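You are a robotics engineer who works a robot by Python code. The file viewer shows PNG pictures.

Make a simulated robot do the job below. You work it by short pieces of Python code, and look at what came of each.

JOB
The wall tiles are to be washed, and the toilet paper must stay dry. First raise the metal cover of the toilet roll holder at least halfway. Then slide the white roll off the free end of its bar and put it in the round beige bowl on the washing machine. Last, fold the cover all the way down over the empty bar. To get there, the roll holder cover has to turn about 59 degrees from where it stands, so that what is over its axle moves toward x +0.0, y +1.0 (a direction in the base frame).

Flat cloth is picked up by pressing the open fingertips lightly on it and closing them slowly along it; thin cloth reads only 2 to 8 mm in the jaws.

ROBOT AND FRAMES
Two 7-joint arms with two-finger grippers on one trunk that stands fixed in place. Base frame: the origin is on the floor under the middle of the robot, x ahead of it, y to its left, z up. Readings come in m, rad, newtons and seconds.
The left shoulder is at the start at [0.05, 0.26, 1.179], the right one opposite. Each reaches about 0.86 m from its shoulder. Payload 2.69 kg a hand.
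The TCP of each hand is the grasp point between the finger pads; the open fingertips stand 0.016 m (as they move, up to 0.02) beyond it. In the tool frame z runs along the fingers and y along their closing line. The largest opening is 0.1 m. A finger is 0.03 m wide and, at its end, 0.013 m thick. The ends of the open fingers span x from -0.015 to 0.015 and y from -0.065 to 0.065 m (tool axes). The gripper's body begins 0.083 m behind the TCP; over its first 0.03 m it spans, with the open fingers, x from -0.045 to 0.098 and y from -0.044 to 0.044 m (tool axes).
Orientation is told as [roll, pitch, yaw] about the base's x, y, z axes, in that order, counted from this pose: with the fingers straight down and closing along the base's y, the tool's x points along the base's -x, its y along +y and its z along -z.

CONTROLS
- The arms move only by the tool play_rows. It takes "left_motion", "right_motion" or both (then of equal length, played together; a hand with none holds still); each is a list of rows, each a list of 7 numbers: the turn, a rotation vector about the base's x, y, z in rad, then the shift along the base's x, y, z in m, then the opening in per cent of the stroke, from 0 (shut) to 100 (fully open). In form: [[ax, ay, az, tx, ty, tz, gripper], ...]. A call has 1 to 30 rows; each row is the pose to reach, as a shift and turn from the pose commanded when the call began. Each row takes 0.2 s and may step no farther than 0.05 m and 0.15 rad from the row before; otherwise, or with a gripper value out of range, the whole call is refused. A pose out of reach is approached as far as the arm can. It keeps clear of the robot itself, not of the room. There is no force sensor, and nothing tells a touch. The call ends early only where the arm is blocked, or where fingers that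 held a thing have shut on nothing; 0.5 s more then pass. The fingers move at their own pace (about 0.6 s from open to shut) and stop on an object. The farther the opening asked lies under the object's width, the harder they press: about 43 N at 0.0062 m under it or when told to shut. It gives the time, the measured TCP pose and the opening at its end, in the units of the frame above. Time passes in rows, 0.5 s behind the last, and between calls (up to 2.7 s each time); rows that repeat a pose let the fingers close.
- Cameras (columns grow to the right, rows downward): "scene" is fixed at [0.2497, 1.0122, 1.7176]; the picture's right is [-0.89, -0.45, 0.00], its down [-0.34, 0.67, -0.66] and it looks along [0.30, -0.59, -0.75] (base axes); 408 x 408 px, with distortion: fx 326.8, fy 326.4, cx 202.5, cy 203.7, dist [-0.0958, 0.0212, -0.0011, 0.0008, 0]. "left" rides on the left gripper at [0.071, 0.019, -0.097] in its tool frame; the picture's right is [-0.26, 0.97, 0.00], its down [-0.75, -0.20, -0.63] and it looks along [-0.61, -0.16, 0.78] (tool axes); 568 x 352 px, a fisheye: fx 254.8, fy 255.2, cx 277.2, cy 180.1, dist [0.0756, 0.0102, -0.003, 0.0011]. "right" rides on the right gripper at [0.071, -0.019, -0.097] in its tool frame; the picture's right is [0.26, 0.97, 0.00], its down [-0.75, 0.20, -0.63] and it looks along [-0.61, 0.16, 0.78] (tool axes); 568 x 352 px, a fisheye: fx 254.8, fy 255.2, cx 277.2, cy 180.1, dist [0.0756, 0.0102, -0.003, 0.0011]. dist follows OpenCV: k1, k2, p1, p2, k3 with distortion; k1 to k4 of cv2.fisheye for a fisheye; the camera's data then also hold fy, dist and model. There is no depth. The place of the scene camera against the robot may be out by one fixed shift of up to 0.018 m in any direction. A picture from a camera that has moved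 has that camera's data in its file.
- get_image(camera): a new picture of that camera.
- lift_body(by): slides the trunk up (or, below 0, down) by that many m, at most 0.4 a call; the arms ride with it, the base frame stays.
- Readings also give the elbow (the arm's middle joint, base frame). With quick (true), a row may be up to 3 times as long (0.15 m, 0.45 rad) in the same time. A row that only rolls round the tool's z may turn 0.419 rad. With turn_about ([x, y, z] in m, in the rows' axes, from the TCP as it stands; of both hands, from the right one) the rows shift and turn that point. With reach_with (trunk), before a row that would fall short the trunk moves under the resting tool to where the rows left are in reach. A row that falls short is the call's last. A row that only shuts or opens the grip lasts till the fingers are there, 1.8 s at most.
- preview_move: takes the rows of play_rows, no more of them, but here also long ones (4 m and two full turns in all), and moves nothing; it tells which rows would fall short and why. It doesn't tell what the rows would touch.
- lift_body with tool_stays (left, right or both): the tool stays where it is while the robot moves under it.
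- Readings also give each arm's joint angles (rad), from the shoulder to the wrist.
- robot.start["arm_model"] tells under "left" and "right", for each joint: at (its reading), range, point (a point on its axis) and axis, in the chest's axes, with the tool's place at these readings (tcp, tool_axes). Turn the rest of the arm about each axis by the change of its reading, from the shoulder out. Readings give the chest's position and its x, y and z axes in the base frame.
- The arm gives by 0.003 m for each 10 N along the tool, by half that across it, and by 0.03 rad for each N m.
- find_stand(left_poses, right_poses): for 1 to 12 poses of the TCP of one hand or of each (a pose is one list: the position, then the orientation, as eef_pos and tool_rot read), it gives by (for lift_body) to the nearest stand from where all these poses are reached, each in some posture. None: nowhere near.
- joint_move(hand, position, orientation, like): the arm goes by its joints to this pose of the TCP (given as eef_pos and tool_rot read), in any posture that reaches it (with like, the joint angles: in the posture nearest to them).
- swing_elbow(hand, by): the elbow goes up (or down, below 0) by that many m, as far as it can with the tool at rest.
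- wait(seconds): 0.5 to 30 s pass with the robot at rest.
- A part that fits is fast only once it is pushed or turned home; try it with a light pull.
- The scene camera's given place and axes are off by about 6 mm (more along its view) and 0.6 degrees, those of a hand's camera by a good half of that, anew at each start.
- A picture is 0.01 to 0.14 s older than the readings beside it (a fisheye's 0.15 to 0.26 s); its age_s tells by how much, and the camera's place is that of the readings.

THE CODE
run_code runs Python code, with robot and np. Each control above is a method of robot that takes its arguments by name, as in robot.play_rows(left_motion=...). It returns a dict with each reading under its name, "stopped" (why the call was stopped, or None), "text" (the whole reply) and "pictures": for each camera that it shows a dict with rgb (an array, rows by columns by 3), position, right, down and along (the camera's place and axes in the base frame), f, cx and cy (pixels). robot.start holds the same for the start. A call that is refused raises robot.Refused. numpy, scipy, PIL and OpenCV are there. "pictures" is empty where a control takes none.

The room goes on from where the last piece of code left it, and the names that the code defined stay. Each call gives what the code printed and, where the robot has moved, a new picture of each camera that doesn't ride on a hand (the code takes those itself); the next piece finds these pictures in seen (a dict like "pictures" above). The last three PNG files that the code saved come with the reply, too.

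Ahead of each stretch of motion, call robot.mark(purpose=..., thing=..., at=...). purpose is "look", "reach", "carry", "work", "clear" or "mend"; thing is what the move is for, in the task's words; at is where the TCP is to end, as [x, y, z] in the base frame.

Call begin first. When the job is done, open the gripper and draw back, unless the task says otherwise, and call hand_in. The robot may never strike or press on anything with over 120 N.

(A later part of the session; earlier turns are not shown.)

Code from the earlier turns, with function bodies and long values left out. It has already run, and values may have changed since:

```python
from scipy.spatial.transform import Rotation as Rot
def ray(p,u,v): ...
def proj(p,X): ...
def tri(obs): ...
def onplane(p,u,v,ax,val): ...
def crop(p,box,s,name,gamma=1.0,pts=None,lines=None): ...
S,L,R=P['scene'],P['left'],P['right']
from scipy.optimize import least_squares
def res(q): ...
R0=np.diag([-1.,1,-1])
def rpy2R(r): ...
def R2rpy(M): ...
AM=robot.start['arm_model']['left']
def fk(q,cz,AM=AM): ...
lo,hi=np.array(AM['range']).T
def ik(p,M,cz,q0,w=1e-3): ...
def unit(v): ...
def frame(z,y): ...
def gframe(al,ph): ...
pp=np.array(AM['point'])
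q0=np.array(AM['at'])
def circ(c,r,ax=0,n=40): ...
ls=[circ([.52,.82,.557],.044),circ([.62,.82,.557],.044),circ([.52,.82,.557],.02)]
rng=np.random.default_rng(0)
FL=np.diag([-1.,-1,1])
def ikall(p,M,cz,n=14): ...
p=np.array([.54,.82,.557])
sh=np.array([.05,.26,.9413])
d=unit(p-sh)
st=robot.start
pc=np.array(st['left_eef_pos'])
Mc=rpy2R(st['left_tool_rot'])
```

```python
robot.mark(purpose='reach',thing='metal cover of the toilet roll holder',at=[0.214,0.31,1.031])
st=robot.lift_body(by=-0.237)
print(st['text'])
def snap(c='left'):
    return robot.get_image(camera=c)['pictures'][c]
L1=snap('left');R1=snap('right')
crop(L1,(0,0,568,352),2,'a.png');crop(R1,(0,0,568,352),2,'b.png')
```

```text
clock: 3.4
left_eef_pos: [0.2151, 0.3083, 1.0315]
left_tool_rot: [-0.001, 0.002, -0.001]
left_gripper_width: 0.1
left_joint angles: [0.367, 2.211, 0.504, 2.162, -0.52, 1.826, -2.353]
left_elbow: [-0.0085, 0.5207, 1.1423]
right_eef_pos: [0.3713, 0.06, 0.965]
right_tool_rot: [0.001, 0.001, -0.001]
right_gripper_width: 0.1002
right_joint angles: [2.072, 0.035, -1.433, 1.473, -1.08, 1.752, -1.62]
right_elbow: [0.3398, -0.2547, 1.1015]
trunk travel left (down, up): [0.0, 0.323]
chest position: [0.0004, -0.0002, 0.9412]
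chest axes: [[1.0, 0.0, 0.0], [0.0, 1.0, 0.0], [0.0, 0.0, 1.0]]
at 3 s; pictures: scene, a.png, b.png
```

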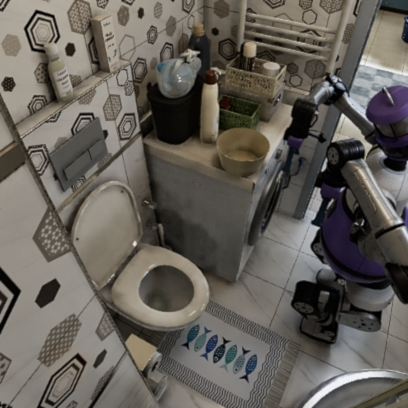

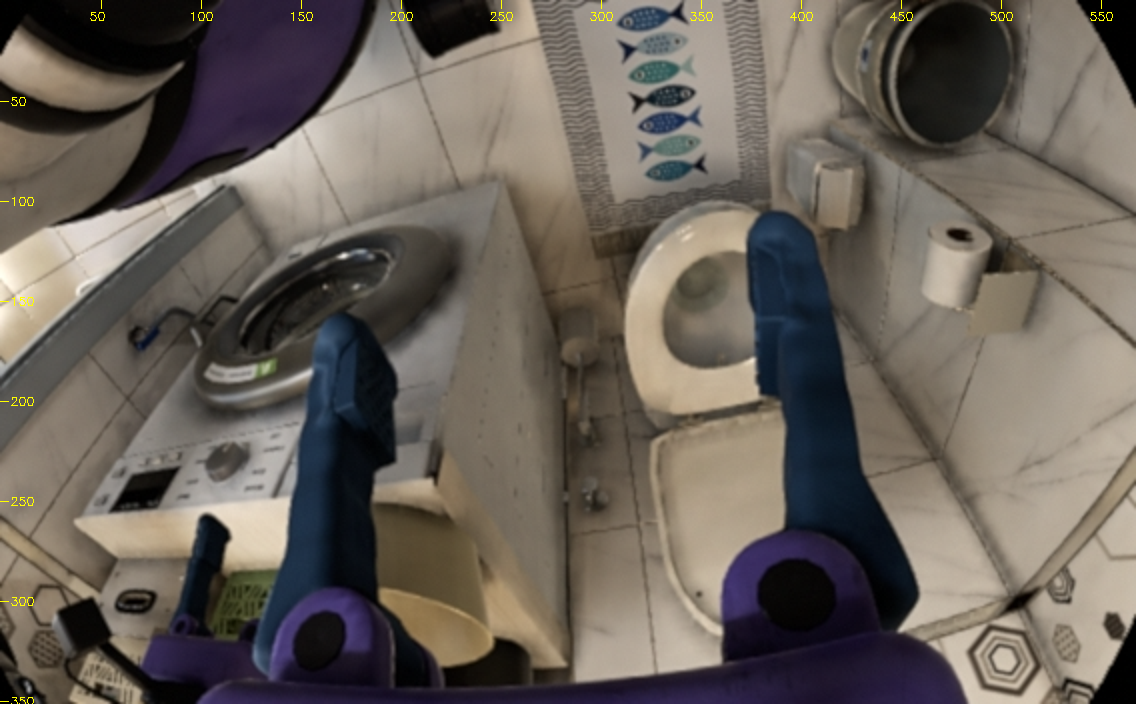

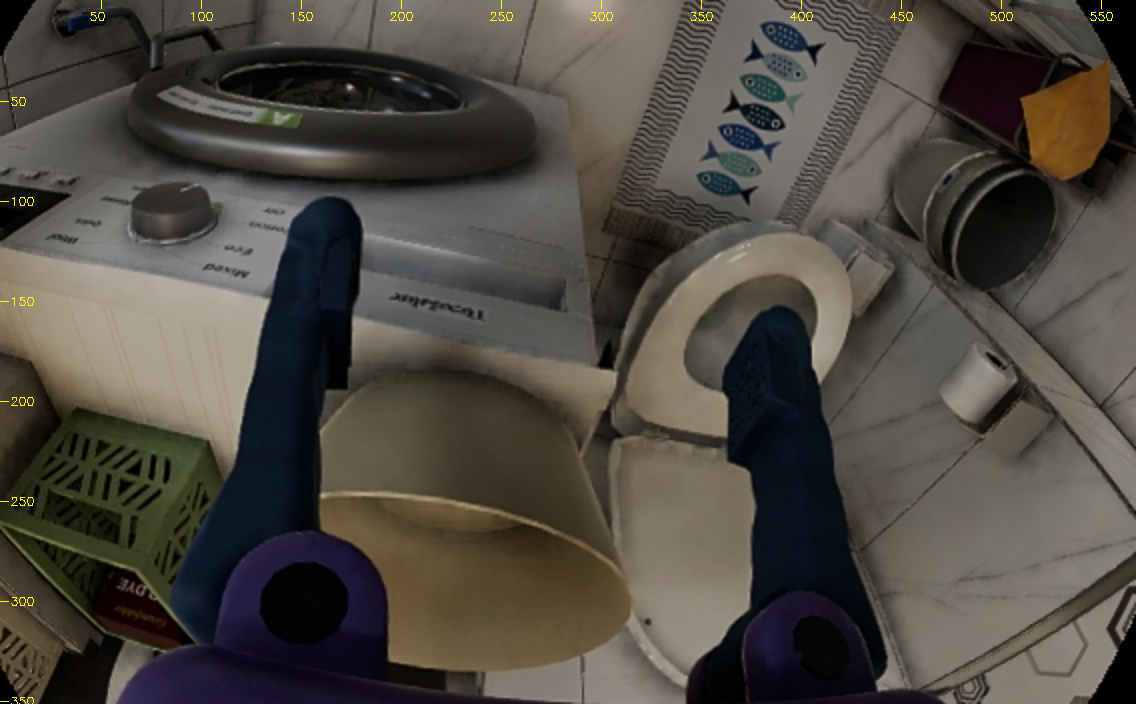

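```python
crop(L1,(450,100,530,180),12,'a.png');crop(R1,(460,160,540,240),12,'b.png',gamma=.7)
pc=np.array(st['left_eef_pos']);Mc=rpy2R(st['left_tool_rot'])
def row(p,M,g): return list(Rot.from_matrix(M@Mc.T).as_rotvec())+list(np.array(p)-pc)+[g]
for fl in (0,1):
    M=gframe(52,34)@(FL if fl else np.eye(3))
    print(fl,[(r,robot.find_stand(left_poses=[list(sh+d*r)+list(R2rpy(M))])['by']) for r in (.8,.81,.82,.825,.83,.835,.84,.845,.85,.855)])
for fl in (0,1):
  for r in (.7,.8,.82,.83,.84,.85):
    M=gframe(52,34)@(FL if fl else np.eye(3))
    print(fl,r,robot.preview_move(left_motion=[row(sh+d*r,M,100)])['text'])
```

```text
0 [(0.8, 0.0), (0.81, 0.0), (0.82, 0.0), (0.825, None), (0.83, None), (0.835, None), (0.84, None), (0.845, None), (0.85, None), (0.855, None)]
1 [(0.8, 0.0), (0.81, 0.0), (0.82, 0.0), (0.825, None), (0.83, None), (0.835, None), (0.84, None), (0.845, None), (0.85, None), (0.855, None)]
0 0.7 left hand would fall short: row 1 (row 1: joint 5 at its end (1 is at the shoulder); short by 0.084 m and 0.157 rad; another posture of the arm reaches the last pose; with reach_with the robot looks for a place from which the rows are in reach)
0 0.8 left hand would fall short: row 1 (row 1: joint 5 at its end (1 is at the shoulder); short by 0.073 m and 0.122 rad; another posture of the arm reaches the last pose; with reach_with the robot looks for a place from which the rows are in reach)
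0 0.82 left hand would fall short: row 1 (row 1: joint 5 at its end (1 is at the shoulder); short by 0.071 m and 0.122 rad; another posture of the arm reaches the last pose; with reach_with the robot looks for a place from which the rows are in reach)
0 0.83 left hand would fall short: row 1 (row 1: joint 5 at its end (1 is at the shoulder); short by 0.072 m and 0.122 rad; another posture of the arm reaches the last pose; with reach_with the robot looks for a place from which the rows are in reach)
0 0.84 left hand would fall short: row 1 (row 1: joint 5 at its end (1 is at the shoulder); short by 0.073 m and 0.122 rad; another posture of the arm reaches the last pose; with reach_with the robot looks for a place from which the rows are in reach)
0 0.85 left hand would fall short: row 1 (row 1: joint 5 at its end (1 is at the shoulder); short by 0.069 m and 0.105 rad; another posture of the arm reaches the last pose; with reach_with the robot looks for a place from which the rows are in reach)
1 0.7 left hand would fall short: row 1 (row 1: joint 3, 5 at its end (1 is at the shoulder); short by 0.086 m and 0.384 rad; another posture of the arm reaches the last pose; with reach_with the robot looks for a place from which the rows are in reach)
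1 0.8 left hand would fall short: row 1 (row 1: joint 3, 5 at its end (1 is at the shoulder); short by 0.136 m and 0.524 rad; another posture of the arm reaches the last pose; with reach_with the robot looks for a place from which the rows are in reach)
1 0.82 left hand would fall short: row 1 (row 1: joint 3, 5 at its end (1 is at the shoulder); short by 0.148 m and 0.559 rad; another posture of the arm reaches the last pose; with reach_with the robot looks for a place from which the rows are in reach)
1 0.83 left hand would fall short: row 1 (row 1: joint 3, 5 at its end (1 is at the shoulder); short by 0.152 m and 0.576 rad; another posture of the arm reaches the last pose; with reach_with the robot looks for a place from which the rows are in reach)
1 0.84 left hand would fall short: row 1 (row 1: joint 3, 5 at its end (1 is at the shoulder); short by 0.16 m and 0.593 rad; another posture of the arm reaches the last pose; with reach_with the robot looks for a place from which the rows are in reach)
1 0.85 left hand would fall short: row 1 (row 1: joint 3, 5 at its end (1 is at the shoulder); short by 0.165 m and 0.611 rad; another posture of the arm reaches the last pose; with reach_with the robot looks for a place from which the rows are in reach)
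at 3 s; pictures: scene, a.png, b.png
```

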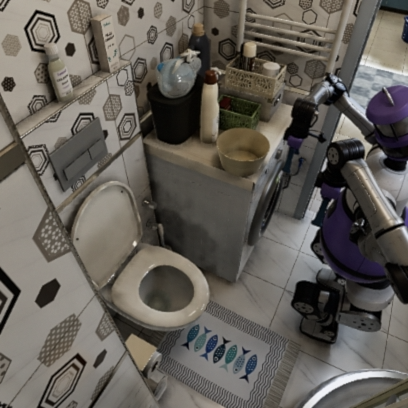

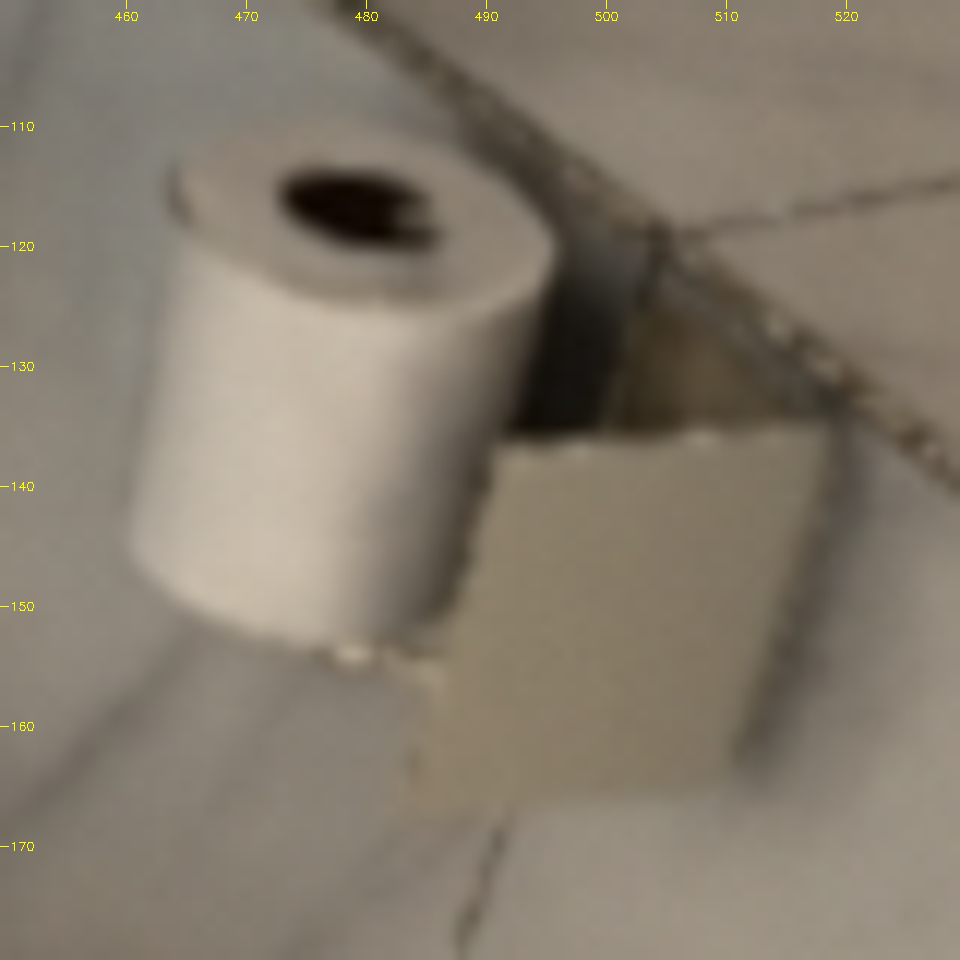

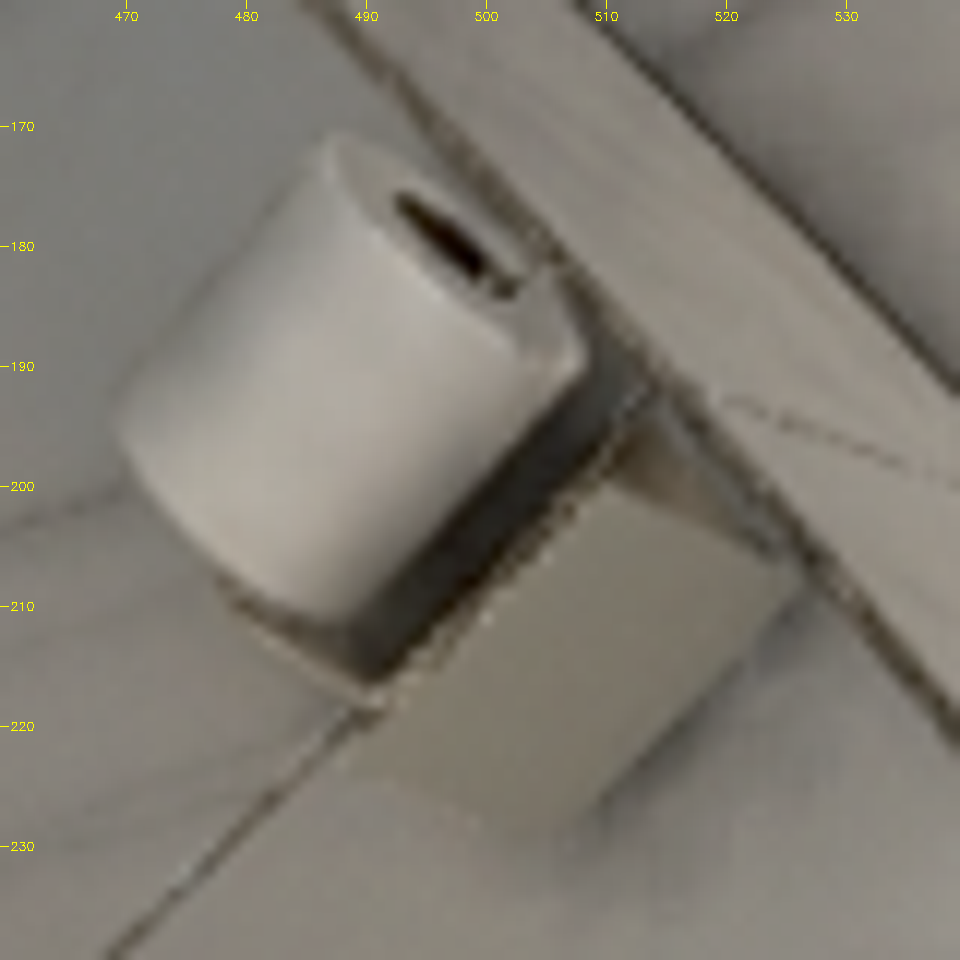

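```python
crop(L1,(350,90,480,330),5,'a.png',gamma=.55);crop(L1,(110,140,230,352),5,'b.png',gamma=.55);crop(R1,(340,140,460,352),5,'c.png',gamma=.5)
for n,o in dict(A=[(L,444.5,100),(R,468,153),(L1,491,136.5),(R1,510,199.5)],B=[(L,442.5,126),(R,452.5,174.5),(L1,482.5,167.5),(R1,487,223.5)],
 C=[(L,469,97.5),(R,484.5,160),(L1,518.7,135),(R1,526,207.5)],D=[(L,465.5,124.5),(R,470,184),(L1,509.5,165.5),(R1,505,230)],H=[(L,438.8,87),(R,460.5,141.2),(L1,479.5,117),(R1,497.5,180)]).items():
    print(n,tri(o)[0],np.round(tri(o)[1],4))
```

```text
A [0.5181 0.7844 0.6575] [0.0019 0.0016 0.0023 0.0019]
B [0.619  0.7869 0.6548] [0.0032 0.0008 0.0008 0.0042]
C [0.5173 0.867  0.6722] [0.0022 0.0021 0.0008 0.0032]
D [0.6186 0.8705 0.6747] [0.0045 0.0064 0.0024 0.0009]
H [0.5173 0.8197 0.5596] [0.0034 0.0026 0.0009 0.0019]
at 3 s; pictures: a.png, b.png, c.png
```

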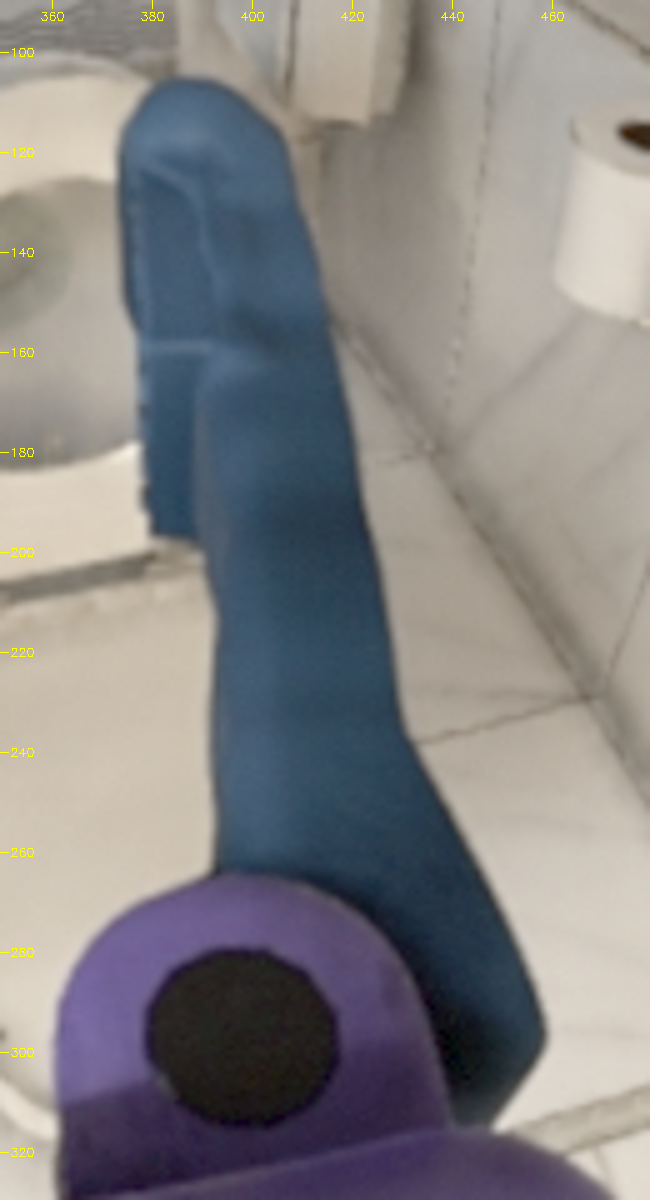

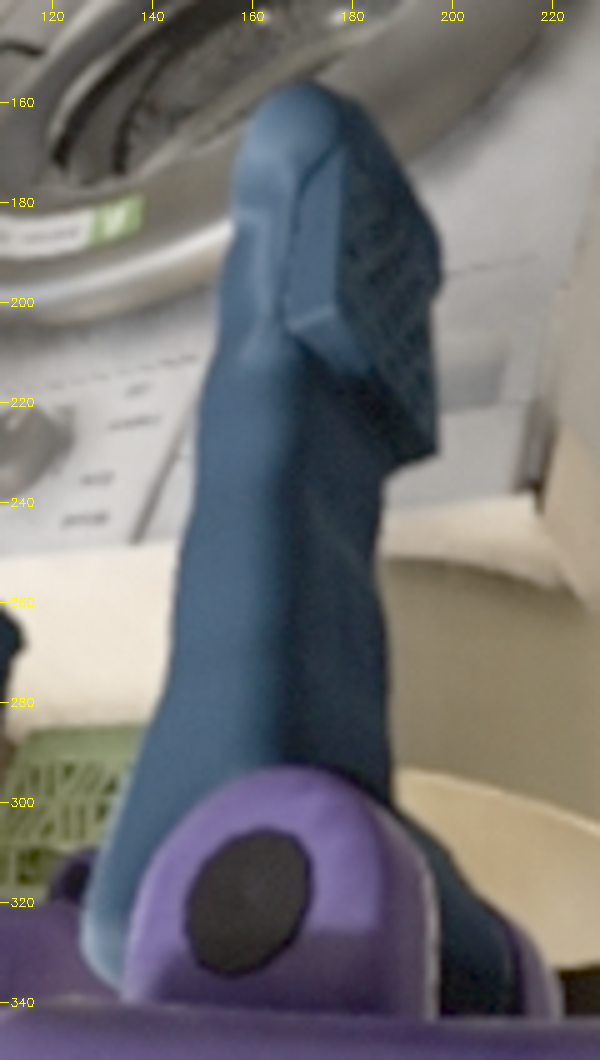

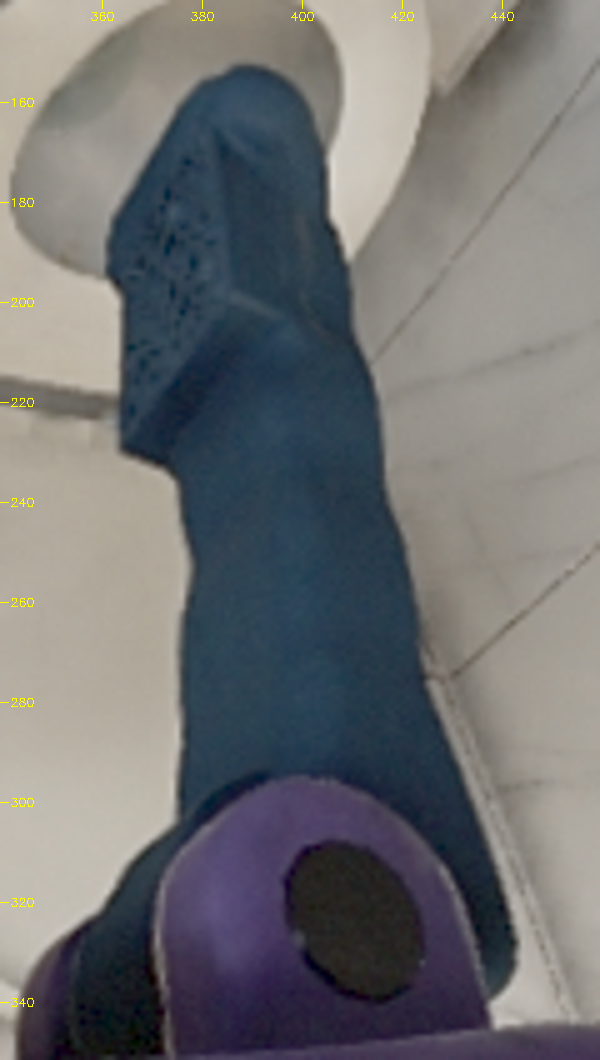

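```python
def totool(p,pos,M):
    q=dict(p);q['position']=M.T@(p['position']-pos)
    for k in('right','down','along'):q[k]=M.T@p[k]
    return q
LT=totool(L1,pc,Mc);RT=totool(R1,np.array(st['right_eef_pos']),rpy2R(st['right_tool_rot']))
def mirror(p):
    q=dict(p)
    for k in('position','right','down','along'):q[k]=p[k]*np.array([1,-1,1])
    return q
LM=mirror(LT)
print('rear near',tri([(LT,378,158.5),(LM,176.5,201),(RT,385,199)]))
print('rear far',tri([(LT,379.5,196.5),(LM,197,230),(RT,363.5,229.5)]))
print('front near',tri([(LT,377,123),(LM,178.5,168),(RT,382.5,165)]))
print('pivot',tri([(LT,398,297),(LM,159.5,320),(RT,410.5,323.5)]))
for uv in [(390,200),(393,215),(392,240),(392.5,263),(430,235),(459,296),(415,150),(385,105)]: print(uv,onplane(LT,*uv,0,0.0),onplane(LT,*uv,0,.01))
```

```text
rear near (array([ 0.0104,  0.0444, -0.0196]), [0.0006285649802469153, 0.0021192264600373547, 0.0022514583176446094])
rear far (array([-0.0114,  0.0452, -0.0186]), [0.0006181260457623184, 0.0022036981513278045, 0.002410375032367451])
front near (array([0.0106, 0.0529, 0.0079]), [0.00016717697471048984, 0.0023325412523687236, 0.0021753459955718433])
pivot (array([ 0.0118,  0.0333, -0.0747]), [0.001076138549947339, 0.0026311177646595745, 0.003067477361163174])
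(390, 200) [ 0.      0.0453 -0.0316] [ 0.01    0.0419 -0.0407]
(393, 215) [ 0.     0.044 -0.039] [ 0.01    0.0407 -0.0471]
(392, 240) [ 0.      0.0403 -0.0493] [ 0.01    0.0375 -0.0559]
(392.5, 263) [ 0.      0.0379 -0.0577] [ 0.01    0.0355 -0.0632]
(430, 235) [ 0.      0.0532 -0.0508] [ 0.01    0.0486 -0.0572]
(459, 296) [ 0.      0.0533 -0.0731] [ 0.01    0.0487 -0.0765]
(415, 150) [ 0.      0.0672 -0.0047] [ 0.01    0.0608 -0.0176]
(385, 105) [0.     0.0707 0.0459] [0.01   0.0637 0.026 ]
at 3 s; pictures: none, as the robot has not moved
```

```python
from scipy.spatial.transform import Slerp
CZ=.9412
HY,HZ=.869,.671
def cov(th,r=.068,x=.532,al=28):
    t=np.radians(th);return np.array([x,HY-r*np.cos(t),HZ+r*np.sin(t)]),gframe(al,th)
def bowlframe(psi,tilt):
    ps,t=np.radians([psi,tilt]);return frame([np.sin(t)*np.cos(ps),np.sin(t)*np.sin(ps),-np.cos(t)],[np.sin(ps),-np.cos(ps),0])
def interp(a,b,n):
    sl=Slerp([0,1],Rot.from_matrix([a[1],b[1]]))
    return [(a[0]+(b[0]-a[0])*t,sl(t).as_matrix()) for t in np.linspace(0,1,n+1)[1:]]
back=lambda P_,d:(P_[0]-P_[1][:,2]*d,P_[1])
G=(np.array([.55,.82,.559]),gframe(43,34))
keys=[back(cov(-10),.09),cov(-10),cov(25),cov(62),back(cov(62),.06),back(G,.09),G,(G[0]-[.12,0,0],G[1]),(np.array([.47,.45,.9]),bowlframe(-10,70)),(np.array([.575,.03,1.04]),bowlframe(-65,40)),(np.array([.575,.03,.9]),bowlframe(-65,40))]
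q,e=ik(*keys[0],CZ,np.array([.3,.7,0,1.3,0,-.5,-1.]));print(q.round(2),e,keys[0][0]);qpre=q.copy()
for a,b in zip(keys,keys[1:]):
    for P_ in interp(a,b,8): q,e=ik(*P_,CZ,q)
    print(q.round(2),round(e,4),fk(q,CZ)[2][3],fk(q,CZ)[2][5])
qs=np.array(st['left_joint angles'])
for t in np.linspace(0,1,11):
    a,b,c=fk(qs+(qpre-qs)*t,CZ);print(a,b[:,2],c[3])
for z in (.8,.9): print([onplane(S,u,v,2,z) for u,v in [(300,405),(325,380),(360,370),(405,373)]])
```

```text
[-0.17  0.66  0.54  1.23 -0.    0.24 -1.07] 6.550401369117421e-06 [0.4525 0.7604 0.6519]
[ 0.24  0.78  0.28  0.78 -0.04  0.36 -1.05] 0.0 [0.1233 0.4958 0.7214] [0.351  0.7073 0.6425]
[ 0.09  1.18 -0.12  1.03  0.43  0.02 -0.37] 0.0 [0.0811 0.5639 0.8148] [0.351  0.7202 0.7405]
[ 1.12  1.37 -1.49  0.7  -0.16  0.44  1.24] 0.0 [0.1285 0.5791 0.9054] [0.351  0.7919 0.8161]
[ 1.11  1.61 -1.5   1.04 -0.15  0.35  1.26] 0.0 [0.0577 0.5905 0.9389] [0.298  0.7787 0.8409]
[ 1.13  1.38 -1.98  1.22  2.64  0.53 -1.69] 0.0 [0.1208 0.5802 0.8993] [0.3342 0.6533 0.6715]
[ 0.96  0.98 -1.9   0.46  2.11  0.26 -0.99] 0.0 [0.2091 0.5236 0.8209] [0.4001 0.7041 0.6372]
[ 0.93  1.36 -1.96  1.03  2.29  0.52 -1.22] 0.0 [0.1162 0.5785 0.8825] [0.2801 0.7041 0.6372]
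[ 0.13  2.4  -0.62  2.23  1.97  0.39 -3.  ] 0.0 [0.0347 0.4921 1.1761] [0.2803 0.4835 0.9701]
[-1.15  2.57  1.69  1.6   1.82 -1.08 -3.  ] 0.0501 [0.3117 0.423  1.0604] [0.4638 0.1629 1.1699]
[-1.15  2.57  1.34  1.72  1.77 -0.78 -3.  ] 0.0345 [0.3144 0.4233 1.054 ] [0.4773 0.1473 1.0473]
[0.2148 0.3094 1.0306] [-0.0025  0.0008 -1.    ] [-0.0072  0.5188  1.1387]
[0.2524 0.2899 1.0467] [ 0.0638 -0.3513 -0.9341] [0.0166 0.5474 1.1011]
[0.2913 0.2853 1.074 ] [ 0.1279 -0.6551 -0.7446] [0.0372 0.5691 1.0578]
[0.333  0.3024 1.1043] [ 0.2069 -0.8622 -0.4624] [0.0535 0.5833 1.0101]
[0.3777 0.3446 1.1268] [ 0.3124 -0.94   -0.1368] [0.0648 0.5897 0.9596]
[0.423  0.4103 1.1298] [ 0.4457 -0.8782  0.1736] [0.0707 0.5882 0.9078]
[0.4641 0.4933 1.103 ] [ 0.5961 -0.6896  0.4113] [0.0711 0.5788 0.8564]
[0.4945 0.5832 1.0398] [ 0.7421 -0.4087  0.5313] [0.0659 0.5617 0.8071]
[0.5067 0.6668 0.9392] [ 0.8559 -0.0855  0.5101] [0.0558 0.5374 0.7615]
[0.4941 0.73   0.8062] [0.9097 0.2229 0.3505] [0.0413 0.5064 0.721 ]
[0.4525 0.7604 0.6519] [0.8829 0.4624 0.0815] [0.0233 0.4694 0.6868]
[array([0.096 , 0.7778, 0.8   ]), array([0.054 , 0.6924, 0.8   ]), array([-0.026 ,  0.6276,  0.8   ]), array([-0.1406,  0.5842,  0.8   ])]
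[array([0.1127, 0.8033, 0.9   ]), array([0.0753, 0.7272, 0.9   ]), array([0.0041, 0.6696, 0.9   ]), array([-0.0981,  0.6309,  0.9   ])]
at 3 s; pictures: none, as the robot has not moved
```

```python
AX=np.array([unit(a) for a in AM['axis']]);PT=np.array(AM['point']);TC=np.array(AM['tcp']);TA=Rot.from_matrix(np.array(AM['tool_axes']).T).as_matrix()
def rod(a,t):
    K=np.array([[0,-a[2],a[1]],[a[2],0,-a[0]],[-a[1],a[0],0]]);return np.eye(3)+np.sin(t)*K+(1-np.cos(t))*K@K
def fkj(q,cz=CZ):
    Rr=np.eye(3);t=np.array([0,0,cz]);ps=[];ax=[]
    for i in range(7):
        ps.append(Rr@PT[i]+t);ax.append(Rr@AX[i])
        M=rod(AX[i],q[i]-AM['at'][i]);t=t+Rr@(PT[i]-M@PT[i]);Rr=Rr@M
    p=Rr@TC+t;ps=np.array(ps);ax=np.array(ax)
    return p,Rr@TA,ps,np.r_[np.cross(ax,p-ps).T,ax.T]
def track(q,path,cz=CZ):
    q=q.copy();out=[]
    for p,M in path:
        for k in range(6):
            a,b,_,J=fkj(q,cz);e=np.r_[p-a,Rot.from_matrix(M@b.T).as_rotvec()]
            if np.linalg.norm(e)<1e-4:break
            q=q+J.T@np.linalg.solve(J@J.T+1e-5*np.eye(6),e)
        out.append(q.copy())
    return np.array(out)
def dense(keys,step=.01):
    o=[];idx=[]
    for a,b in zip(keys,keys[1:]):
        n=int(max(np.linalg.norm(a[0]-b[0])/step,Rot.from_matrix(a[1]@b[1].T).magnitude()/(3*step)))+1
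        o+=interp(a,b,n);idx.append(len(o)-1)
    return o,idx
cur=(pc,Mc)
for r in (.7,.84):
    path,_=dense([cur,(sh+d*r,gframe(52,34))]);Q=track(qs,path)
    for i in range(0,len(Q),6):print(round(np.linalg.norm(path[i][0]-path[-1][0]),3),Q[i].round(2))
    print()
for psi in (-45,-65,-85):
    print(psi)
    sol=ikall(np.array([.575,.03,.9]),bowlframe(psi,40),CZ,16)
    for q in sorted(sol,key=lambda q:fkj(q)[2][3][2]):print(q.round(2),fkj(q)[2][3])
```

```text
0.627 [ 0.37  2.2   0.49  2.17 -0.55  1.82 -2.36]
0.567 [ 0.39  2.07  0.39  2.26 -0.79  1.83 -2.41]
0.507 [ 0.44  1.92  0.25  2.32 -1.06  1.86 -2.46]
0.448 [ 0.76  1.7  -0.13  2.37 -1.38  1.97 -2.53]
0.388 [ 0.86  1.87 -0.49  2.38 -1.59  1.67 -2.68]
0.328 [ 0.82  1.93 -0.7   2.36 -1.83  1.45 -2.72]
0.269 [ 0.76  1.93 -0.86  2.3  -2.08  1.27 -2.7 ]
0.209 [ 0.7   1.88 -0.99  2.2  -2.34  1.12 -2.65]
0.149 [ 0.65  1.8  -1.08  2.07 -2.59  1.   -2.57]
0.09 [ 0.61  1.69 -1.16  1.89 -2.84  0.9  -2.46]
0.03 [ 0.58  1.56 -1.21  1.67 -3.08  0.8  -2.33]

0.762 [ 0.36  2.2   0.49  2.17 -0.55  1.82 -2.36]
0.703 [ 0.38  2.08  0.39  2.23 -0.78  1.83 -2.41]
0.644 [ 0.41  1.93  0.26  2.28 -1.03  1.85 -2.47]
0.584 [ 0.56  1.74  0.03  2.3  -1.32  1.93 -2.55]
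0.525 [ 0.78  1.81 -0.39  2.29 -1.53  1.74 -2.69]
0.465 [ 0.76  1.87 -0.58  2.26 -1.72  1.53 -2.77]
0.406 [ 0.71  1.86 -0.71  2.19 -1.9   1.36 -2.8 ]
0.347 [ 0.66  1.82 -0.81  2.09 -2.09  1.21 -2.8 ]
0.287 [ 0.6   1.75 -0.88  1.96 -2.27  1.07 -2.79]
0.228 [ 0.56  1.65 -0.93  1.8  -2.44  0.95 -2.78]
0.168 [ 0.54  1.53 -0.95  1.6  -2.61  0.82 -2.76]
0.109 [ 0.53  1.39 -0.96  1.35 -2.78  0.68 -2.75]
0.05 [ 0.56  1.2  -0.95  1.02 -2.97  0.49 -2.73]

-45
[ 0.98 -0.26 -0.17  1.66  0.33 -2.01  2.9 ] [0.3256 0.1717 0.7813]
[ 1.   -0.17 -0.25  1.66  0.45 -1.97  3.  ] [0.3339 0.1994 0.783 ]
[ 1.   -0.17 -0.25  1.66  0.45 -1.97  3.  ] [0.3339 0.1995 0.783 ]
[ 1.   -0.17 -0.25  1.66  0.45 -1.97  3.  ] [0.3339 0.1994 0.783 ]
[ 1.21  0.24 -0.7   1.66 -2.17  1.66  0.23] [0.3582 0.3258 0.8415]
[ 1.71  0.51 -1.41  1.66 -1.7   1.14  0.42] [0.3443 0.4038 0.9855]
[ 1.73  0.51 -1.43  1.66 -1.69  1.13  0.43] [0.3434 0.4044 0.9898]
[ 1.77  0.52 -1.48  1.66 -1.66  1.09  0.43] [0.3408 0.4055 1.0005]
[ 1.92  0.51 -1.68  1.66 -1.54  0.96  0.44] [0.3303 0.4051 1.0395]
[ 2.5   0.18 -2.52  1.66  2.69 -0.38  3.  ] [0.2581 0.3079 1.1935]
[ 2.5   0.18 -2.52  1.66  2.69 -0.38  3.  ] [0.2581 0.3078 1.1936]
-65
[ 1.05 -0.17 -0.15  1.53  0.65 -2.01  2.7 ] [0.3413 0.2026 0.7958]
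[ 1.05 -0.17 -0.15  1.53  0.65 -2.01  2.7 ] [0.3413 0.2026 0.7958]
[ 1.05 -0.17 -0.15  1.53  0.65 -2.01  2.7 ] [0.3413 0.2026 0.7958]
[ 1.05 -0.13 -0.19  1.53  0.7  -1.98  2.73] [0.3436 0.2132 0.7966]
[ 1.09  0.   -0.33  1.53 -2.26  1.89 -0.31] [0.351  0.2535 0.8048]
[ 1.26  0.3  -0.73  1.53  1.26 -1.58  3.  ] [0.359  0.3432 0.8582]
[ 1.5   0.47 -1.12  1.53 -1.59  1.29 -0.09] [0.3528 0.3921 0.9297]
[ 1.54  0.48 -1.18  1.53 -1.55  1.25 -0.09] [0.3511 0.3964 0.9408]
[ 1.56  0.49 -1.2   1.53 -1.54  1.24 -0.09] [0.3506 0.3975 0.9439]
[ 1.83  0.53 -1.59  1.53  1.88 -1.    3.  ] [0.3358 0.4089 1.015 ]
[ 1.83  0.53 -1.59  1.53  1.88 -1.    3.  ] [0.3358 0.4089 1.015 ]
[ 1.83  0.53 -1.59  1.53  1.88 -1.    3.  ] [0.3358 0.4089 1.015 ]
[ 1.88  0.53 -1.67  1.53  1.94 -0.95  2.98] [0.332  0.4082 1.0297]
[ 2.22  0.41 -2.17  1.53  2.47 -0.68  2.71] [0.3027 0.3775 1.119 ]
[ 2.44  0.2  -2.56  1.53  0.05  0.58 -0.93] [0.2727 0.3138 1.1795]
-85
[ 1.14 -0.08 -0.2   1.33  0.94 -2.01  2.45] [0.3568 0.23   0.8218]
[ 1.14 -0.08 -0.2   1.33  0.94 -2.01  2.45] [0.3568 0.23   0.8218]
[ 1.14 -0.08 -0.2   1.33  0.94 -2.01  2.45] [0.3568 0.23   0.8218]
[ 1.14 -0.08 -0.2   1.33  0.94 -2.01  2.45] [0.3568 0.23   0.8218]
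[ 1.14 -0.08 -0.2   1.33  0.94 -2.01  2.45] [0.3568 0.23   0.8218]
[ 1.14 -0.08 -0.2   1.33  0.94 -2.01  2.45] [0.3568 0.2301 0.8218]
[ 1.26  0.2  -0.61  1.33  1.37 -1.72  2.58] [0.365  0.3142 0.857 ]
[ 1.38  0.33 -0.87  1.33  1.59 -1.54  2.6 ] [0.364  0.3519 0.8938]
[ 1.47  0.39 -1.04  1.33  1.73 -1.43  2.59] [0.3612 0.3696 0.9211]
[ 1.54  0.42 -1.16  1.33 -1.32  1.36 -0.57] [0.3587 0.3784 0.9399]
[ 1.7   0.46 -1.42  1.33 -1.11  1.22 -0.62] [0.3511 0.3898 0.9832]
[ 1.87  0.47 -1.7   1.33  2.26 -1.09  2.43] [0.3411 0.3904 1.0282]
at 3 s; pictures: none, as the robot has not moved
```

```python
from scipy.optimize import minimize
def curve(a,b,dp=(0,0,0),dr=(0,0,0),ts=None,n=40):
    ts=np.linspace(0,1,n+1)[1:] if ts is None else ts
    rv=Rot.from_matrix(b[1]@a[1].T).as_rotvec()
    return [(a[0]+(b[0]-a[0])*t+4*t*(1-t)*np.array(dp),Rot.from_rotvec(rv*t+4*t*(1-t)*np.array(dr)).as_matrix()@a[1]) for t in ts]
AL=20
pre=back(cov(-10,al=AL),.085)
def cost(v):
    Q=track(qs,curve(cur,pre,v[:3],v[3:],n=30));D=np.diff(np.r_[[qs],Q],axis=0)
    return 30*(D**2).sum()+300*(v[:3]**2).sum()+4*(v[3:]**2).sum()+200*(np.maximum(0,Q-hi+.12)**2+np.maximum(0,lo+.12-Q)**2).sum()
best=[]
for v0 in ([0]*6,[0,0,-.05,-.4,0,0],[.05,0,0,0,0,-.5]):
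    s=minimize(cost,np.array(v0,float),method='BFGS',options=dict(maxiter=12,eps=2e-3));print(s.fun,s.x);best.append((s.fun,s.x))
v=min(best,key=lambda a:a[0])[1]
Q=track(qs,curve(cur,pre,v[:3],v[3:],n=60))
for q in Q[5::6]:print(q.round(2),fkj(q)[0],fkj(q)[2][3])
keys=[pre,cov(-10,al=AL),cov(14,al=AL),cov(38,al=AL),cov(62,al=AL),back(cov(62,al=AL),.06),back(G,.09),G,(G[0]-[.12,0,0],G[1]),(np.array([.575,.03,1.04]),bowlframe(-65,40)),(np.array([.575,.03,.9]),bowlframe(-65,40))]
path,idx=dense(keys);Q2=track(Q[-1],path)
for i in idx:print(Q2[i].round(2),fkj(Q2[i])[2][3])
```

```text
1020.6209640970579 [-0.1566  0.0276  0.1613 -2.1066  0.8962  2.3749]
1604.1792893383629 [ 0.2478 -0.1687  0.0562 -0.4019  0.0945  0.0693]
464.5988463322334 [ 0.0892  0.0592 -0.0615 -0.277   0.9247  1.6215]
[ 0.18  2.23  0.22  2.04 -0.67  1.81 -2.15] [0.2709 0.3761 0.9716] [0.0333 0.5175 1.1478]
[-0.1   2.27  0.09  1.81 -0.74  1.78 -2.06] [0.3196 0.4392 0.9167] [0.0915 0.5122 1.1508]
[-0.41  2.3   0.07  1.54 -0.77  1.76 -2.05] [0.3611 0.4976 0.8666] [0.1569 0.5049 1.1359]
[-0.71  2.35  0.11  1.26 -0.8   1.75 -2.12] [0.3956 0.5512 0.8215] [0.2171 0.4934 1.1051]
[-0.95  2.41  0.13  1.03 -0.87  1.7  -2.25] [0.4228 0.6001 0.7813] [0.2623 0.4794 1.0679]
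[-1.08  2.45  0.12  0.96 -1.01  1.54 -2.36] [0.443  0.6442 0.746 ] [0.2854 0.4685 1.0433]
[-1.08  2.48  0.02  1.13 -1.27  1.24 -2.36] [0.456  0.6836 0.7157] [0.2888 0.4634 1.0456]
[-1.07  2.54 -0.21  1.42 -1.81  0.85 -2.04] [0.4618 0.7183 0.6903] [0.2959 0.4496 1.0548]
[-1.2   2.46 -0.37  1.54 -2.88  0.99 -1.39] [0.4605 0.7482 0.6697] [0.2915 0.4731 1.0157]
[-1.68  2.29 -0.39  1.1  -3.53  1.47 -1.15] [0.4521 0.7734 0.6542] [0.2589 0.5127 0.8991]
[-1.88  2.32 -0.28  0.66 -3.48  1.16 -1.05] [0.2546 0.5054 0.8564]
[-1.58  2.3  -0.39  0.89 -3.71  1.09 -0.64] [0.2631 0.512  0.9218]
[-1.43  2.26 -0.47  0.87 -3.98  0.99 -0.08] [0.2524 0.5212 0.9513]
[-1.53  2.19 -0.49  0.58 -4.24  0.99  0.65] [0.234  0.5344 0.9305]
[-1.2   2.19 -0.69  0.94 -4.27  1.1   0.47] [0.2233 0.5368 0.9922]
[-1.53  2.47 -0.46  1.22 -3.39  0.85 -0.56] [0.303  0.4726 0.9346]
[-1.98  2.41 -0.26  0.46 -3.46  0.46 -0.32] [0.265  0.4834 0.8266]
[-1.73  2.33 -0.39  1.03 -3.49  0.88 -0.45] [0.2663 0.5042 0.8875]
[-0.49  3.67 -0.41  1.28 -1.82 -1.39  1.75] [0.2023 0.1019 1.1883]
[-0.6   3.73 -0.32  1.53 -1.67 -1.18  1.45] [0.2231 0.0833 1.1605]
at 3 s; pictures: none, as the robot has not moved
```

```python
def trajopt(qa,qb,goal,N=12,wp=12.,wr=1.5,extra=None):
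    Q0=qa+(qb-qa)*np.linspace(0,1,N+1)[1:,None]
    def f(x):
        Q=np.r_[[qa],x.reshape(N,7)];F=[fkj(q) for q in Q];r=[]
        for i in range(N):
            r+=[Q[i+1]-Q[i],wp*(F[i+1][0]-F[i][0]),wr*Rot.from_matrix(F[i+1][1]@F[i][1].T).as_rotvec()]
        r+=[300*(F[-1][0]-goal[0]),60*Rot.from_matrix(F[-1][1]@goal[1].T).as_rotvec()]
        return np.concatenate(r)
    def jac(x):
        Q=x.reshape(N,7);Js=[fkj(q)[3] for q in Q];A=np.zeros((13*N+6,7*N))
        for i in range(N):
            B=np.r_[np.eye(7),wp*Js[i][:3],wr*Js[i][3:]]
            A[13*i:13*i+13,7*i:7*i+7]=B
            if i<N-1:A[13*i+13:13*i+26,7*i:7*i+7]=-B
        A[-6:,-7:]=np.r_[300*Js[-1][:3],60*Js[-1][3:]];return A
    l,h=np.tile(lo+.1,N),np.tile(hi-.1,N)
    s=least_squares(f,np.clip(Q0.ravel(),l+1e-3,h-1e-3),jac,bounds=(l,h),max_nfev=200)
    return np.r_[[qa],s.x.reshape(N,7)],s.cost
from scipy.interpolate import CubicSpline
def q2path(Q,ts):
    cs=CubicSpline(np.linspace(0,1,len(Q)),Q);return [fkj(cs(t))[:2] for t in ts]
qe,e=ik(*pre,CZ,np.array([0,.9,0,1.1,0,.4,-.8]));print(qe)
for wp in (6,12):
    QA,c=trajopt(qs,qe,pre,wp=wp);print('cost',c)
    for q in QA[::2]:print(q.round(2),fkj(q)[0],fkj(q)[1][:,2].round(2),fkj(q)[2][3])
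    Q=track(qs,q2path(QA,np.linspace(0,1,61)[1:]));print('tracked',Q[-1].round(2))
    path,idx=dense(keys);Q2=track(Q[-1],path)
    for i in idx:print(Q2[i].round(2),fkj(Q2[i])[2][3])
    print(robot.preview_move(left_motion=[row(*P_,50) for P_ in q2path(QA,np.linspace(0,1,13)[1:])+keys[1:]])['text'])
```

```text
[-0.2198  0.8224  0.4244  1.0988  0.0308  0.4041 -0.9268]
cost 2.8014003349073375
[ 0.37  2.21  0.5   2.16 -0.52  1.83 -2.35] [0.2148 0.3094 1.0306] [-0.  0. -1.] [-0.0072  0.5188  1.1387]
[ 0.11  1.86  0.36  1.89 -0.49  1.83 -2.14] [0.2912 0.3583 0.9881] [-0.23 -0.53 -0.82] [0.0577 0.5746 1.0423]
[-0.09  1.54  0.32  1.59 -0.37  1.77 -1.97] [0.3552 0.4182 0.9327] [-0.13 -0.92 -0.36] [0.0686 0.59   0.9362]
[-0.25  1.28  0.32  1.36 -0.17  1.6  -1.79] [0.3999 0.4921 0.87  ] [ 0.25 -0.96  0.12] [0.0469 0.5781 0.8513]
[-0.33  1.08  0.32  1.23  0.05  1.32 -1.59] [0.4296 0.5803 0.8026] [ 0.68 -0.63  0.39] [0.0192 0.5539 0.7931]
[-0.34  0.96  0.31  1.16  0.26  0.93 -1.39] [0.4478 0.6777 0.7294] [ 0.93 -0.12  0.35] [0.0057 0.5329 0.76  ]
[-0.28  0.92  0.29  1.1   0.45  0.43 -1.19] [0.4521 0.7734 0.6542] [0.94 0.34 0.06] [0.015  0.5266 0.7489]
tracked [-0.02  1.38 -0.76  1.1   1.59  0.84 -1.61]
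[ 0.46  1.13 -0.87  0.66  1.11  0.65 -1.31] [0.1295 0.5521 0.8084]
[ 0.44  1.3  -0.89  0.89  1.19  0.45 -0.93] [0.1055 0.5738 0.8531]
[ 0.71  1.38 -1.17  0.87  0.77  0.37 -0.05] [0.1077 0.5808 0.8863]
[ 1.07  1.32 -1.51  0.58  0.25  0.59  0.91] [0.1392 0.5747 0.8931]
[ 0.98  1.57 -1.49  0.94  0.42  0.5   0.77] [0.0674 0.59   0.9314]
[ 0.9   1.39 -1.68  1.22  2.65  0.51 -1.77] [0.111  0.5808 0.89  ]
[ 0.84  0.99 -1.51  0.46  1.95  0.2  -1.12] [0.1978 0.5248 0.8096]
[ 0.63  1.37 -1.55  1.03  2.25  0.47 -1.31] [0.1012 0.5792 0.8721]
[ 1.63  0.25 -0.78  1.28  4.61  1.66 -0.12] [0.3719 0.3274 0.9748]
[ 1.33  0.36 -0.85  1.53  4.5   1.48 -0.11] [0.3582 0.3623 0.8795]
left hand would fall short: row 9, 10, 11, 12, 13, 14, 15, 16, 18, 19, 20, 21 (row 9: joint 6 at its end (1 is at the shoulder); short by 0.055 m and 5.219 rad; another posture of the arm reaches the last pose; with reach_with the robot looks for a place from which the rows are in reach)
cost 4.7437022234246236
[ 0.37  2.21  0.5   2.16 -0.52  1.83 -2.35] [0.2148 0.3094 1.0306] [-0.  0. -1.] [-0.0072  0.5188  1.1387]
[ 0.09  1.77  0.39  1.9  -0.52  1.91 -2.11] [0.2805 0.3685 0.9753] [-0.28 -0.53 -0.8 ] [0.062 0.582 1.015]
[-0.14  1.43  0.41  1.57 -0.42  1.9  -1.93] [0.3323 0.4372 0.9147] [-0.18 -0.93 -0.33] [0.0627 0.5877 0.8998]
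[-0.29  1.18  0.43  1.3  -0.22  1.74 -1.74] [0.3678 0.5159 0.8517] [ 0.23 -0.96  0.16] [0.0337 0.5688 0.8245]
[-0.36  1.01  0.41  1.17 -0.01  1.42 -1.53] [0.3989 0.5996 0.7872] [ 0.67 -0.61  0.41] [0.0071 0.5433 0.7763]
[-0.36  0.91  0.38  1.13  0.18  0.97 -1.33] [0.4276 0.6869 0.7208] [ 0.92 -0.11  0.36] [-0.0022  0.5243  0.7497]
[-0.27  0.9   0.32  1.1   0.35  0.42 -1.13] [0.4521 0.7733 0.6542] [0.94 0.34 0.06] [0.0157 0.5221 0.7427]
tracked [ 0.1   1.4  -0.92  1.1   1.64  0.87 -1.61]
[ 0.5   1.15 -0.98  0.66  1.19  0.68 -1.33] [0.1325 0.5538 0.814 ]
[ 0.51  1.31 -1.    0.89  1.25  0.47 -0.95] [0.1084 0.5747 0.8586]
[ 0.77  1.39 -1.24  0.87  0.81  0.38 -0.07] [0.1091 0.581  0.8889]
[ 1.1   1.32 -1.57  0.58  0.29  0.59  0.89] [0.1402 0.5747 0.8951]
[ 1.04  1.57 -1.55  0.94  0.42  0.5   0.77] [0.0674 0.59   0.9314]
[ 0.95  1.39 -1.75  1.22  2.65  0.52 -1.75] [0.1131 0.5808 0.892 ]
[ 0.86  0.99 -1.59  0.46  1.98  0.21 -1.09] [0.2    0.5248 0.8121]
[ 0.69  1.37 -1.63  1.03  2.26  0.48 -1.29] [0.104  0.5792 0.8742]
[ 1.67  0.28 -0.86  1.28  4.67  1.61 -0.12] [0.3686 0.3365 0.9847]
[ 1.38  0.4  -0.92  1.53  4.56  1.43 -0.1 ] [0.3572 0.3723 0.8932]
left hand would fall short: row 9, 10, 11, 12, 13, 14, 15, 16, 18, 19, 20, 21 (row 9: joint 6 at its end (1 is at the shoulder); short by 0.052 m and 5.358 rad; another posture of the arm reaches the last pose; with reach_with the robot looks for a place from which the rows are in reach)
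at 3 s; pictures: scene
```

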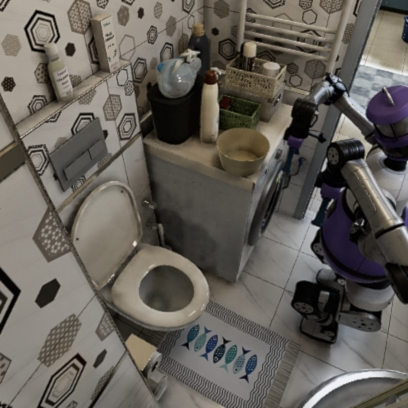

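```python
def gf(al,ph): return gframe(al,ph)@FL
def cov(th,r=.068,x=.534,al=35):
    t=np.radians(th);return np.array([x,HY-r*np.cos(t),HZ+r*np.sin(t)]),gf(al,th)
def mkrows(path,g):
    g=np.broadcast_to(g,len(path));out=[];prev=np.zeros(3)
    for (p,M),gi in zip(path,g):
        rv=Rot.from_matrix(M@Mc.T).as_rotvec();n=np.linalg.norm(rv)
        if n>1e-6:
            alt=rv*(1-2*np.pi/n)
            if np.linalg.norm(alt-prev)<np.linalg.norm(rv-prev):rv=alt
        prev=rv;out.append([float(a) for a in np.r_[rv,p-pc,gi]])
    return out
G=back((np.array([.56,.82,.559]),gf(60,28)),.005)
B1=(np.array([.575,.035,1.04]),bowlframe(-60,30));B2=(np.array([.575,.035,.88]),bowlframe(-60,30))
for AL in (25,40,55):
    pre=back(cov(-10,al=AL),.085)
    qe,e=ik(*pre,CZ,np.array([0,1.3,-.8,1.1,-1.5,-.7,-1.5]))
    QA,c=trajopt(qs,qe,pre,wp=10,wr=2);print('AL',AL,'cost',c)
    for q in QA[::2]:print(q.round(2),fkj(q)[0],fkj(q)[1][:,2].round(2),fkj(q)[2][3])
    Q=track(qs,q2path(QA,np.linspace(0,1,61)[1:]));print('tracked',Q[-1].round(2))
    keys=[pre,cov(-10,al=AL),cov(14,al=AL),cov(38,al=AL),cov(62,al=AL),back(cov(62,al=AL),.06),back(G,.09),G,(G[0]-[.12,0,0],G[1]),B1,B2]
    path,idx=dense(keys);Q2=track(QA[-1],path)
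    for i in idx:print(Q2[i].round(2),fkj(Q2[i])[2][3])
    print(robot.preview_move(left_motion=mkrows(q2path(QA,np.linspace(0,1,13)[1:])+keys[1:],50))['text'])
```

```text
AL 25 cost 3.423965108783914
[ 0.37  2.21  0.5   2.16 -0.52  1.83 -2.35] [0.2148 0.3094 1.0306] [-0.  0. -1.] [-0.0072  0.5188  1.1387]
[ 0.55  2.27 -0.03  2.21 -0.77  1.47 -2.4 ] [0.284  0.376  0.9707] [ 0.18 -0.05 -0.98] [-0.044   0.513   1.1321]
[ 0.59  2.31 -0.47  2.2  -0.95  1.   -2.38] [0.3416 0.4527 0.9077] [ 0.4  -0.06 -0.91] [-0.0564  0.509   1.1309]
[ 0.54  2.26 -0.81  2.12 -1.1   0.48 -2.3 ] [0.388  0.5333 0.8434] [ 0.64 -0.02 -0.77] [-0.0405  0.5239  1.1185]
[ 0.44  2.09 -1.05  1.95 -1.21 -0.06 -2.17] [0.4232 0.6146 0.7788] [ 0.83  0.08 -0.55] [-0.0042  0.5558  1.0784]
[ 0.35  1.8  -1.17  1.64 -1.27 -0.55 -1.98] [0.4465 0.6942 0.7148] [ 0.94  0.22 -0.26] [0.0384 0.5857 0.9964]
[ 0.31  1.41 -1.17  1.17 -1.28 -0.92 -1.77] [0.457  0.7666 0.653 ] [0.91 0.42 0.07] [0.0792 0.5826 0.875 ]
tracked [ 2.89  2.3  -2.8   1.17 -2.55 -0.34 -1.42]
[ 0.58  1.17 -1.16  0.73 -1.61 -0.69 -1.55] [0.1363 0.5567 0.8238]
[ 0.6   1.34 -1.14  0.96 -1.52 -0.43 -1.27] [0.1099 0.577  0.8691]
[ 0.86  1.41 -1.34  0.94 -2.16 -0.24 -0.22] [0.1068 0.5829 0.8985]
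[ 1.32  1.34 -1.85  0.66 -2.89 -0.5   0.99] [0.1392 0.577  0.9123]
[ 1.43  1.59 -1.84  1.   -3.07 -0.39  1.06] [0.0609 0.5903 0.9341]
[ 0.78  1.24 -1.33  1.23 -3.12  0.86  0.67] [0.1417 0.5656 0.8546]
[ 0.87  0.9  -1.34  0.47 -3.15  0.44  0.61] [0.2221 0.5057 0.8022]
[ 0.6   1.31 -1.34  1.11 -3.28  0.67  0.94] [0.1118 0.5739 0.8581]
[ 1.73  0.2  -0.87  1.16 -1.69  1.78 -0.06] [0.3703 0.3096 1.0061]
[ 1.4   0.33 -0.95  1.48 -1.8   1.58 -0.01] [0.3646 0.3524 0.8988]
left hand would fall short: row 12, 13, 14, 18, 19, 20, 21 (row 12: joint 7 at its end (1 is at the shoulder); short by 0.034 m and 0.175 rad; another posture of the arm reaches the last pose; with reach_with the robot looks for a place from which the rows are in reach)
AL 40 cost 3.5345420713092546
[ 0.37  2.21  0.5   2.16 -0.52  1.83 -2.35] [0.2148 0.3094 1.0306] [-0.  0. -1.] [-0.0072  0.5188  1.1387]
[ 0.55  2.3  -0.06  2.2  -0.74  1.43 -2.44] [0.2857 0.3753 0.9714] [ 0.18 -0.07 -0.98] [-0.0488  0.5062  1.1384]
[ 0.57  2.36 -0.5   2.19 -0.87  0.93 -2.46] [0.3437 0.4521 0.9087] [ 0.43 -0.1  -0.9 ] [-0.0595  0.4982  1.1426]
[ 0.5   2.3  -0.83  2.13 -0.93  0.37 -2.45] [0.3904 0.5321 0.8442] [ 0.68 -0.04 -0.74] [-0.0378  0.5168  1.13  ]
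[ 0.4   2.08 -1.05  1.98 -0.95 -0.19 -2.39] [0.4273 0.6105 0.7786] [ 0.86  0.11 -0.49] [0.0019 0.5563 1.0797]
[ 0.33  1.75 -1.14  1.72 -0.93 -0.69 -2.3 ] [0.454  0.684  0.7129] [ 0.92  0.35 -0.19] [0.0447 0.5879 0.9826]
[ 0.33  1.33 -1.1   1.29 -0.91 -1.04 -2.18] [0.4689 0.7482 0.6498] [0.77 0.63 0.11] [0.0896 0.5764 0.8541]
tracked [ 3.19  2.75 -2.44  1.29 -3.38 -0.11 -1.2 ]
[ 0.56  1.14 -1.08  0.85 -1.12 -0.76 -2.07] [0.1394 0.5521 0.8149]
[ 0.57  1.33 -1.02  1.11 -0.63 -0.5  -2.19] [0.11   0.5765 0.8668]
[ 0.91  1.43 -1.28  1.09  0.36 -0.2  -2.78] [0.1049 0.5841 0.9057]
[ 1.22  1.37 -1.47  0.77  2.16 -0.44 -4.31] [0.1322 0.579  0.9136]
[ 1.3   1.59 -1.51  1.11  1.91 -0.43 -4.03] [0.0633 0.5903 0.9387]
[ 1.01  1.24 -1.66  1.23  0.06 -0.86 -2.37] [0.1546 0.5661 0.8732]
[ 0.97  0.9  -1.67  0.47  0.11 -0.44 -2.39] [0.2303 0.5063 0.8142]
[ 0.84  1.32 -1.67  1.11 -0.12 -0.67 -2.1 ] [0.1249 0.5742 0.871 ]
[ 1.82  0.26 -1.06  1.16  1.62 -1.67 -3.2 ] [0.3606 0.3278 1.0317]
[ 1.53  0.4  -1.16  1.48  1.49 -1.44 -3.13] [0.361  0.3721 0.9366]
left hand would fall short: row 18, 19, 20, 21 (row 18: joint 5 at its end (1 is at the shoulder); short by 0.059 m and 0.297 rad; another posture of the arm reaches the last pose; with reach_with the robot looks for a place from which the rows are in reach)
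AL 55 cost 3.8056573527701527
[ 0.37  2.21  0.5   2.16 -0.52  1.83 -2.35] [0.2148 0.3094 1.0306] [-0.  0. -1.] [-0.0072  0.5188  1.1387]
[ 0.56  2.34 -0.09  2.2  -0.72  1.38 -2.47] [0.2891 0.3751 0.9709] [ 0.21 -0.08 -0.98] [-0.0538  0.4994  1.1442]
[ 0.56  2.41 -0.54  2.2  -0.8   0.82 -2.53] [0.3491 0.4527 0.9074] [ 0.47 -0.11 -0.87] [-0.0615  0.4885  1.1525]
[ 0.46  2.31 -0.87  2.15 -0.81  0.22 -2.56] [0.3972 0.5325 0.842 ] [ 0.74 -0.04 -0.68] [-0.0326  0.5138  1.1363]
[ 0.37  2.04 -1.05  2.01 -0.76 -0.37 -2.57] [0.4361 0.6085 0.7752] [ 0.9   0.17 -0.4 ] [0.0105 0.5625 1.0684]
[ 0.35  1.64 -1.1   1.74 -0.72 -0.88 -2.54] [0.4663 0.6768 0.709 ] [ 0.87  0.49 -0.1 ] [0.0565 0.5904 0.9496]
[ 0.42  1.18 -1.05  1.26 -0.7  -1.22 -2.46] [0.4852 0.7334 0.6472] [0.57 0.81 0.14] [0.116  0.559  0.8166]
tracked [ 3.64  3.11 -1.97  1.27 -4.19 -0.25 -1.06]
[ 0.61  1.04 -1.04  0.83 -0.83 -0.93 -2.37] [0.1625 0.5357 0.7977]
[ 0.62  1.25 -0.95  1.14 -0.24 -0.75 -2.65] [0.1289 0.5678 0.85  ]
[ 0.78  1.34 -0.95  1.11  0.56 -0.61 -3.14] [0.1215 0.5778 0.885 ]
[ 1.    1.24 -0.84  0.73  1.3  -0.8  -3.87] [0.1589 0.5674 0.8873]
[ 0.91  1.46 -0.86  1.07  1.33 -0.83 -3.66] [0.098  0.5864 0.9202]
[ 0.59  1.21 -1.06  1.23 -0.02 -0.86 -2.57] [0.1315 0.5631 0.8374]
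[ 0.8   0.88 -1.07  0.47 -0.11 -0.44 -2.65] [0.2171 0.503  0.7918]
[ 0.4   1.29 -1.05  1.11 -0.16 -0.66 -2.3 ] [0.1009 0.5722 0.8453]
[ 1.67  0.14 -0.74  1.16  1.33 -1.86 -3.22] [0.3753 0.2935 0.9896]
[ 1.32  0.27 -0.82  1.48  1.22 -1.68 -3.18] [0.3652 0.3336 0.8742]
left hand would fall short: row 15, 16, 17, 18, 19, 20, 21, 22 (row 15: joint 5, 7 at its end (1 is at the shoulder); short by 0.026 m and 0.506 rad; another posture of the arm reaches the last pose; with reach_with the robot looks for a place from which the rows are in reach)
at 3 s; pictures: scene
```

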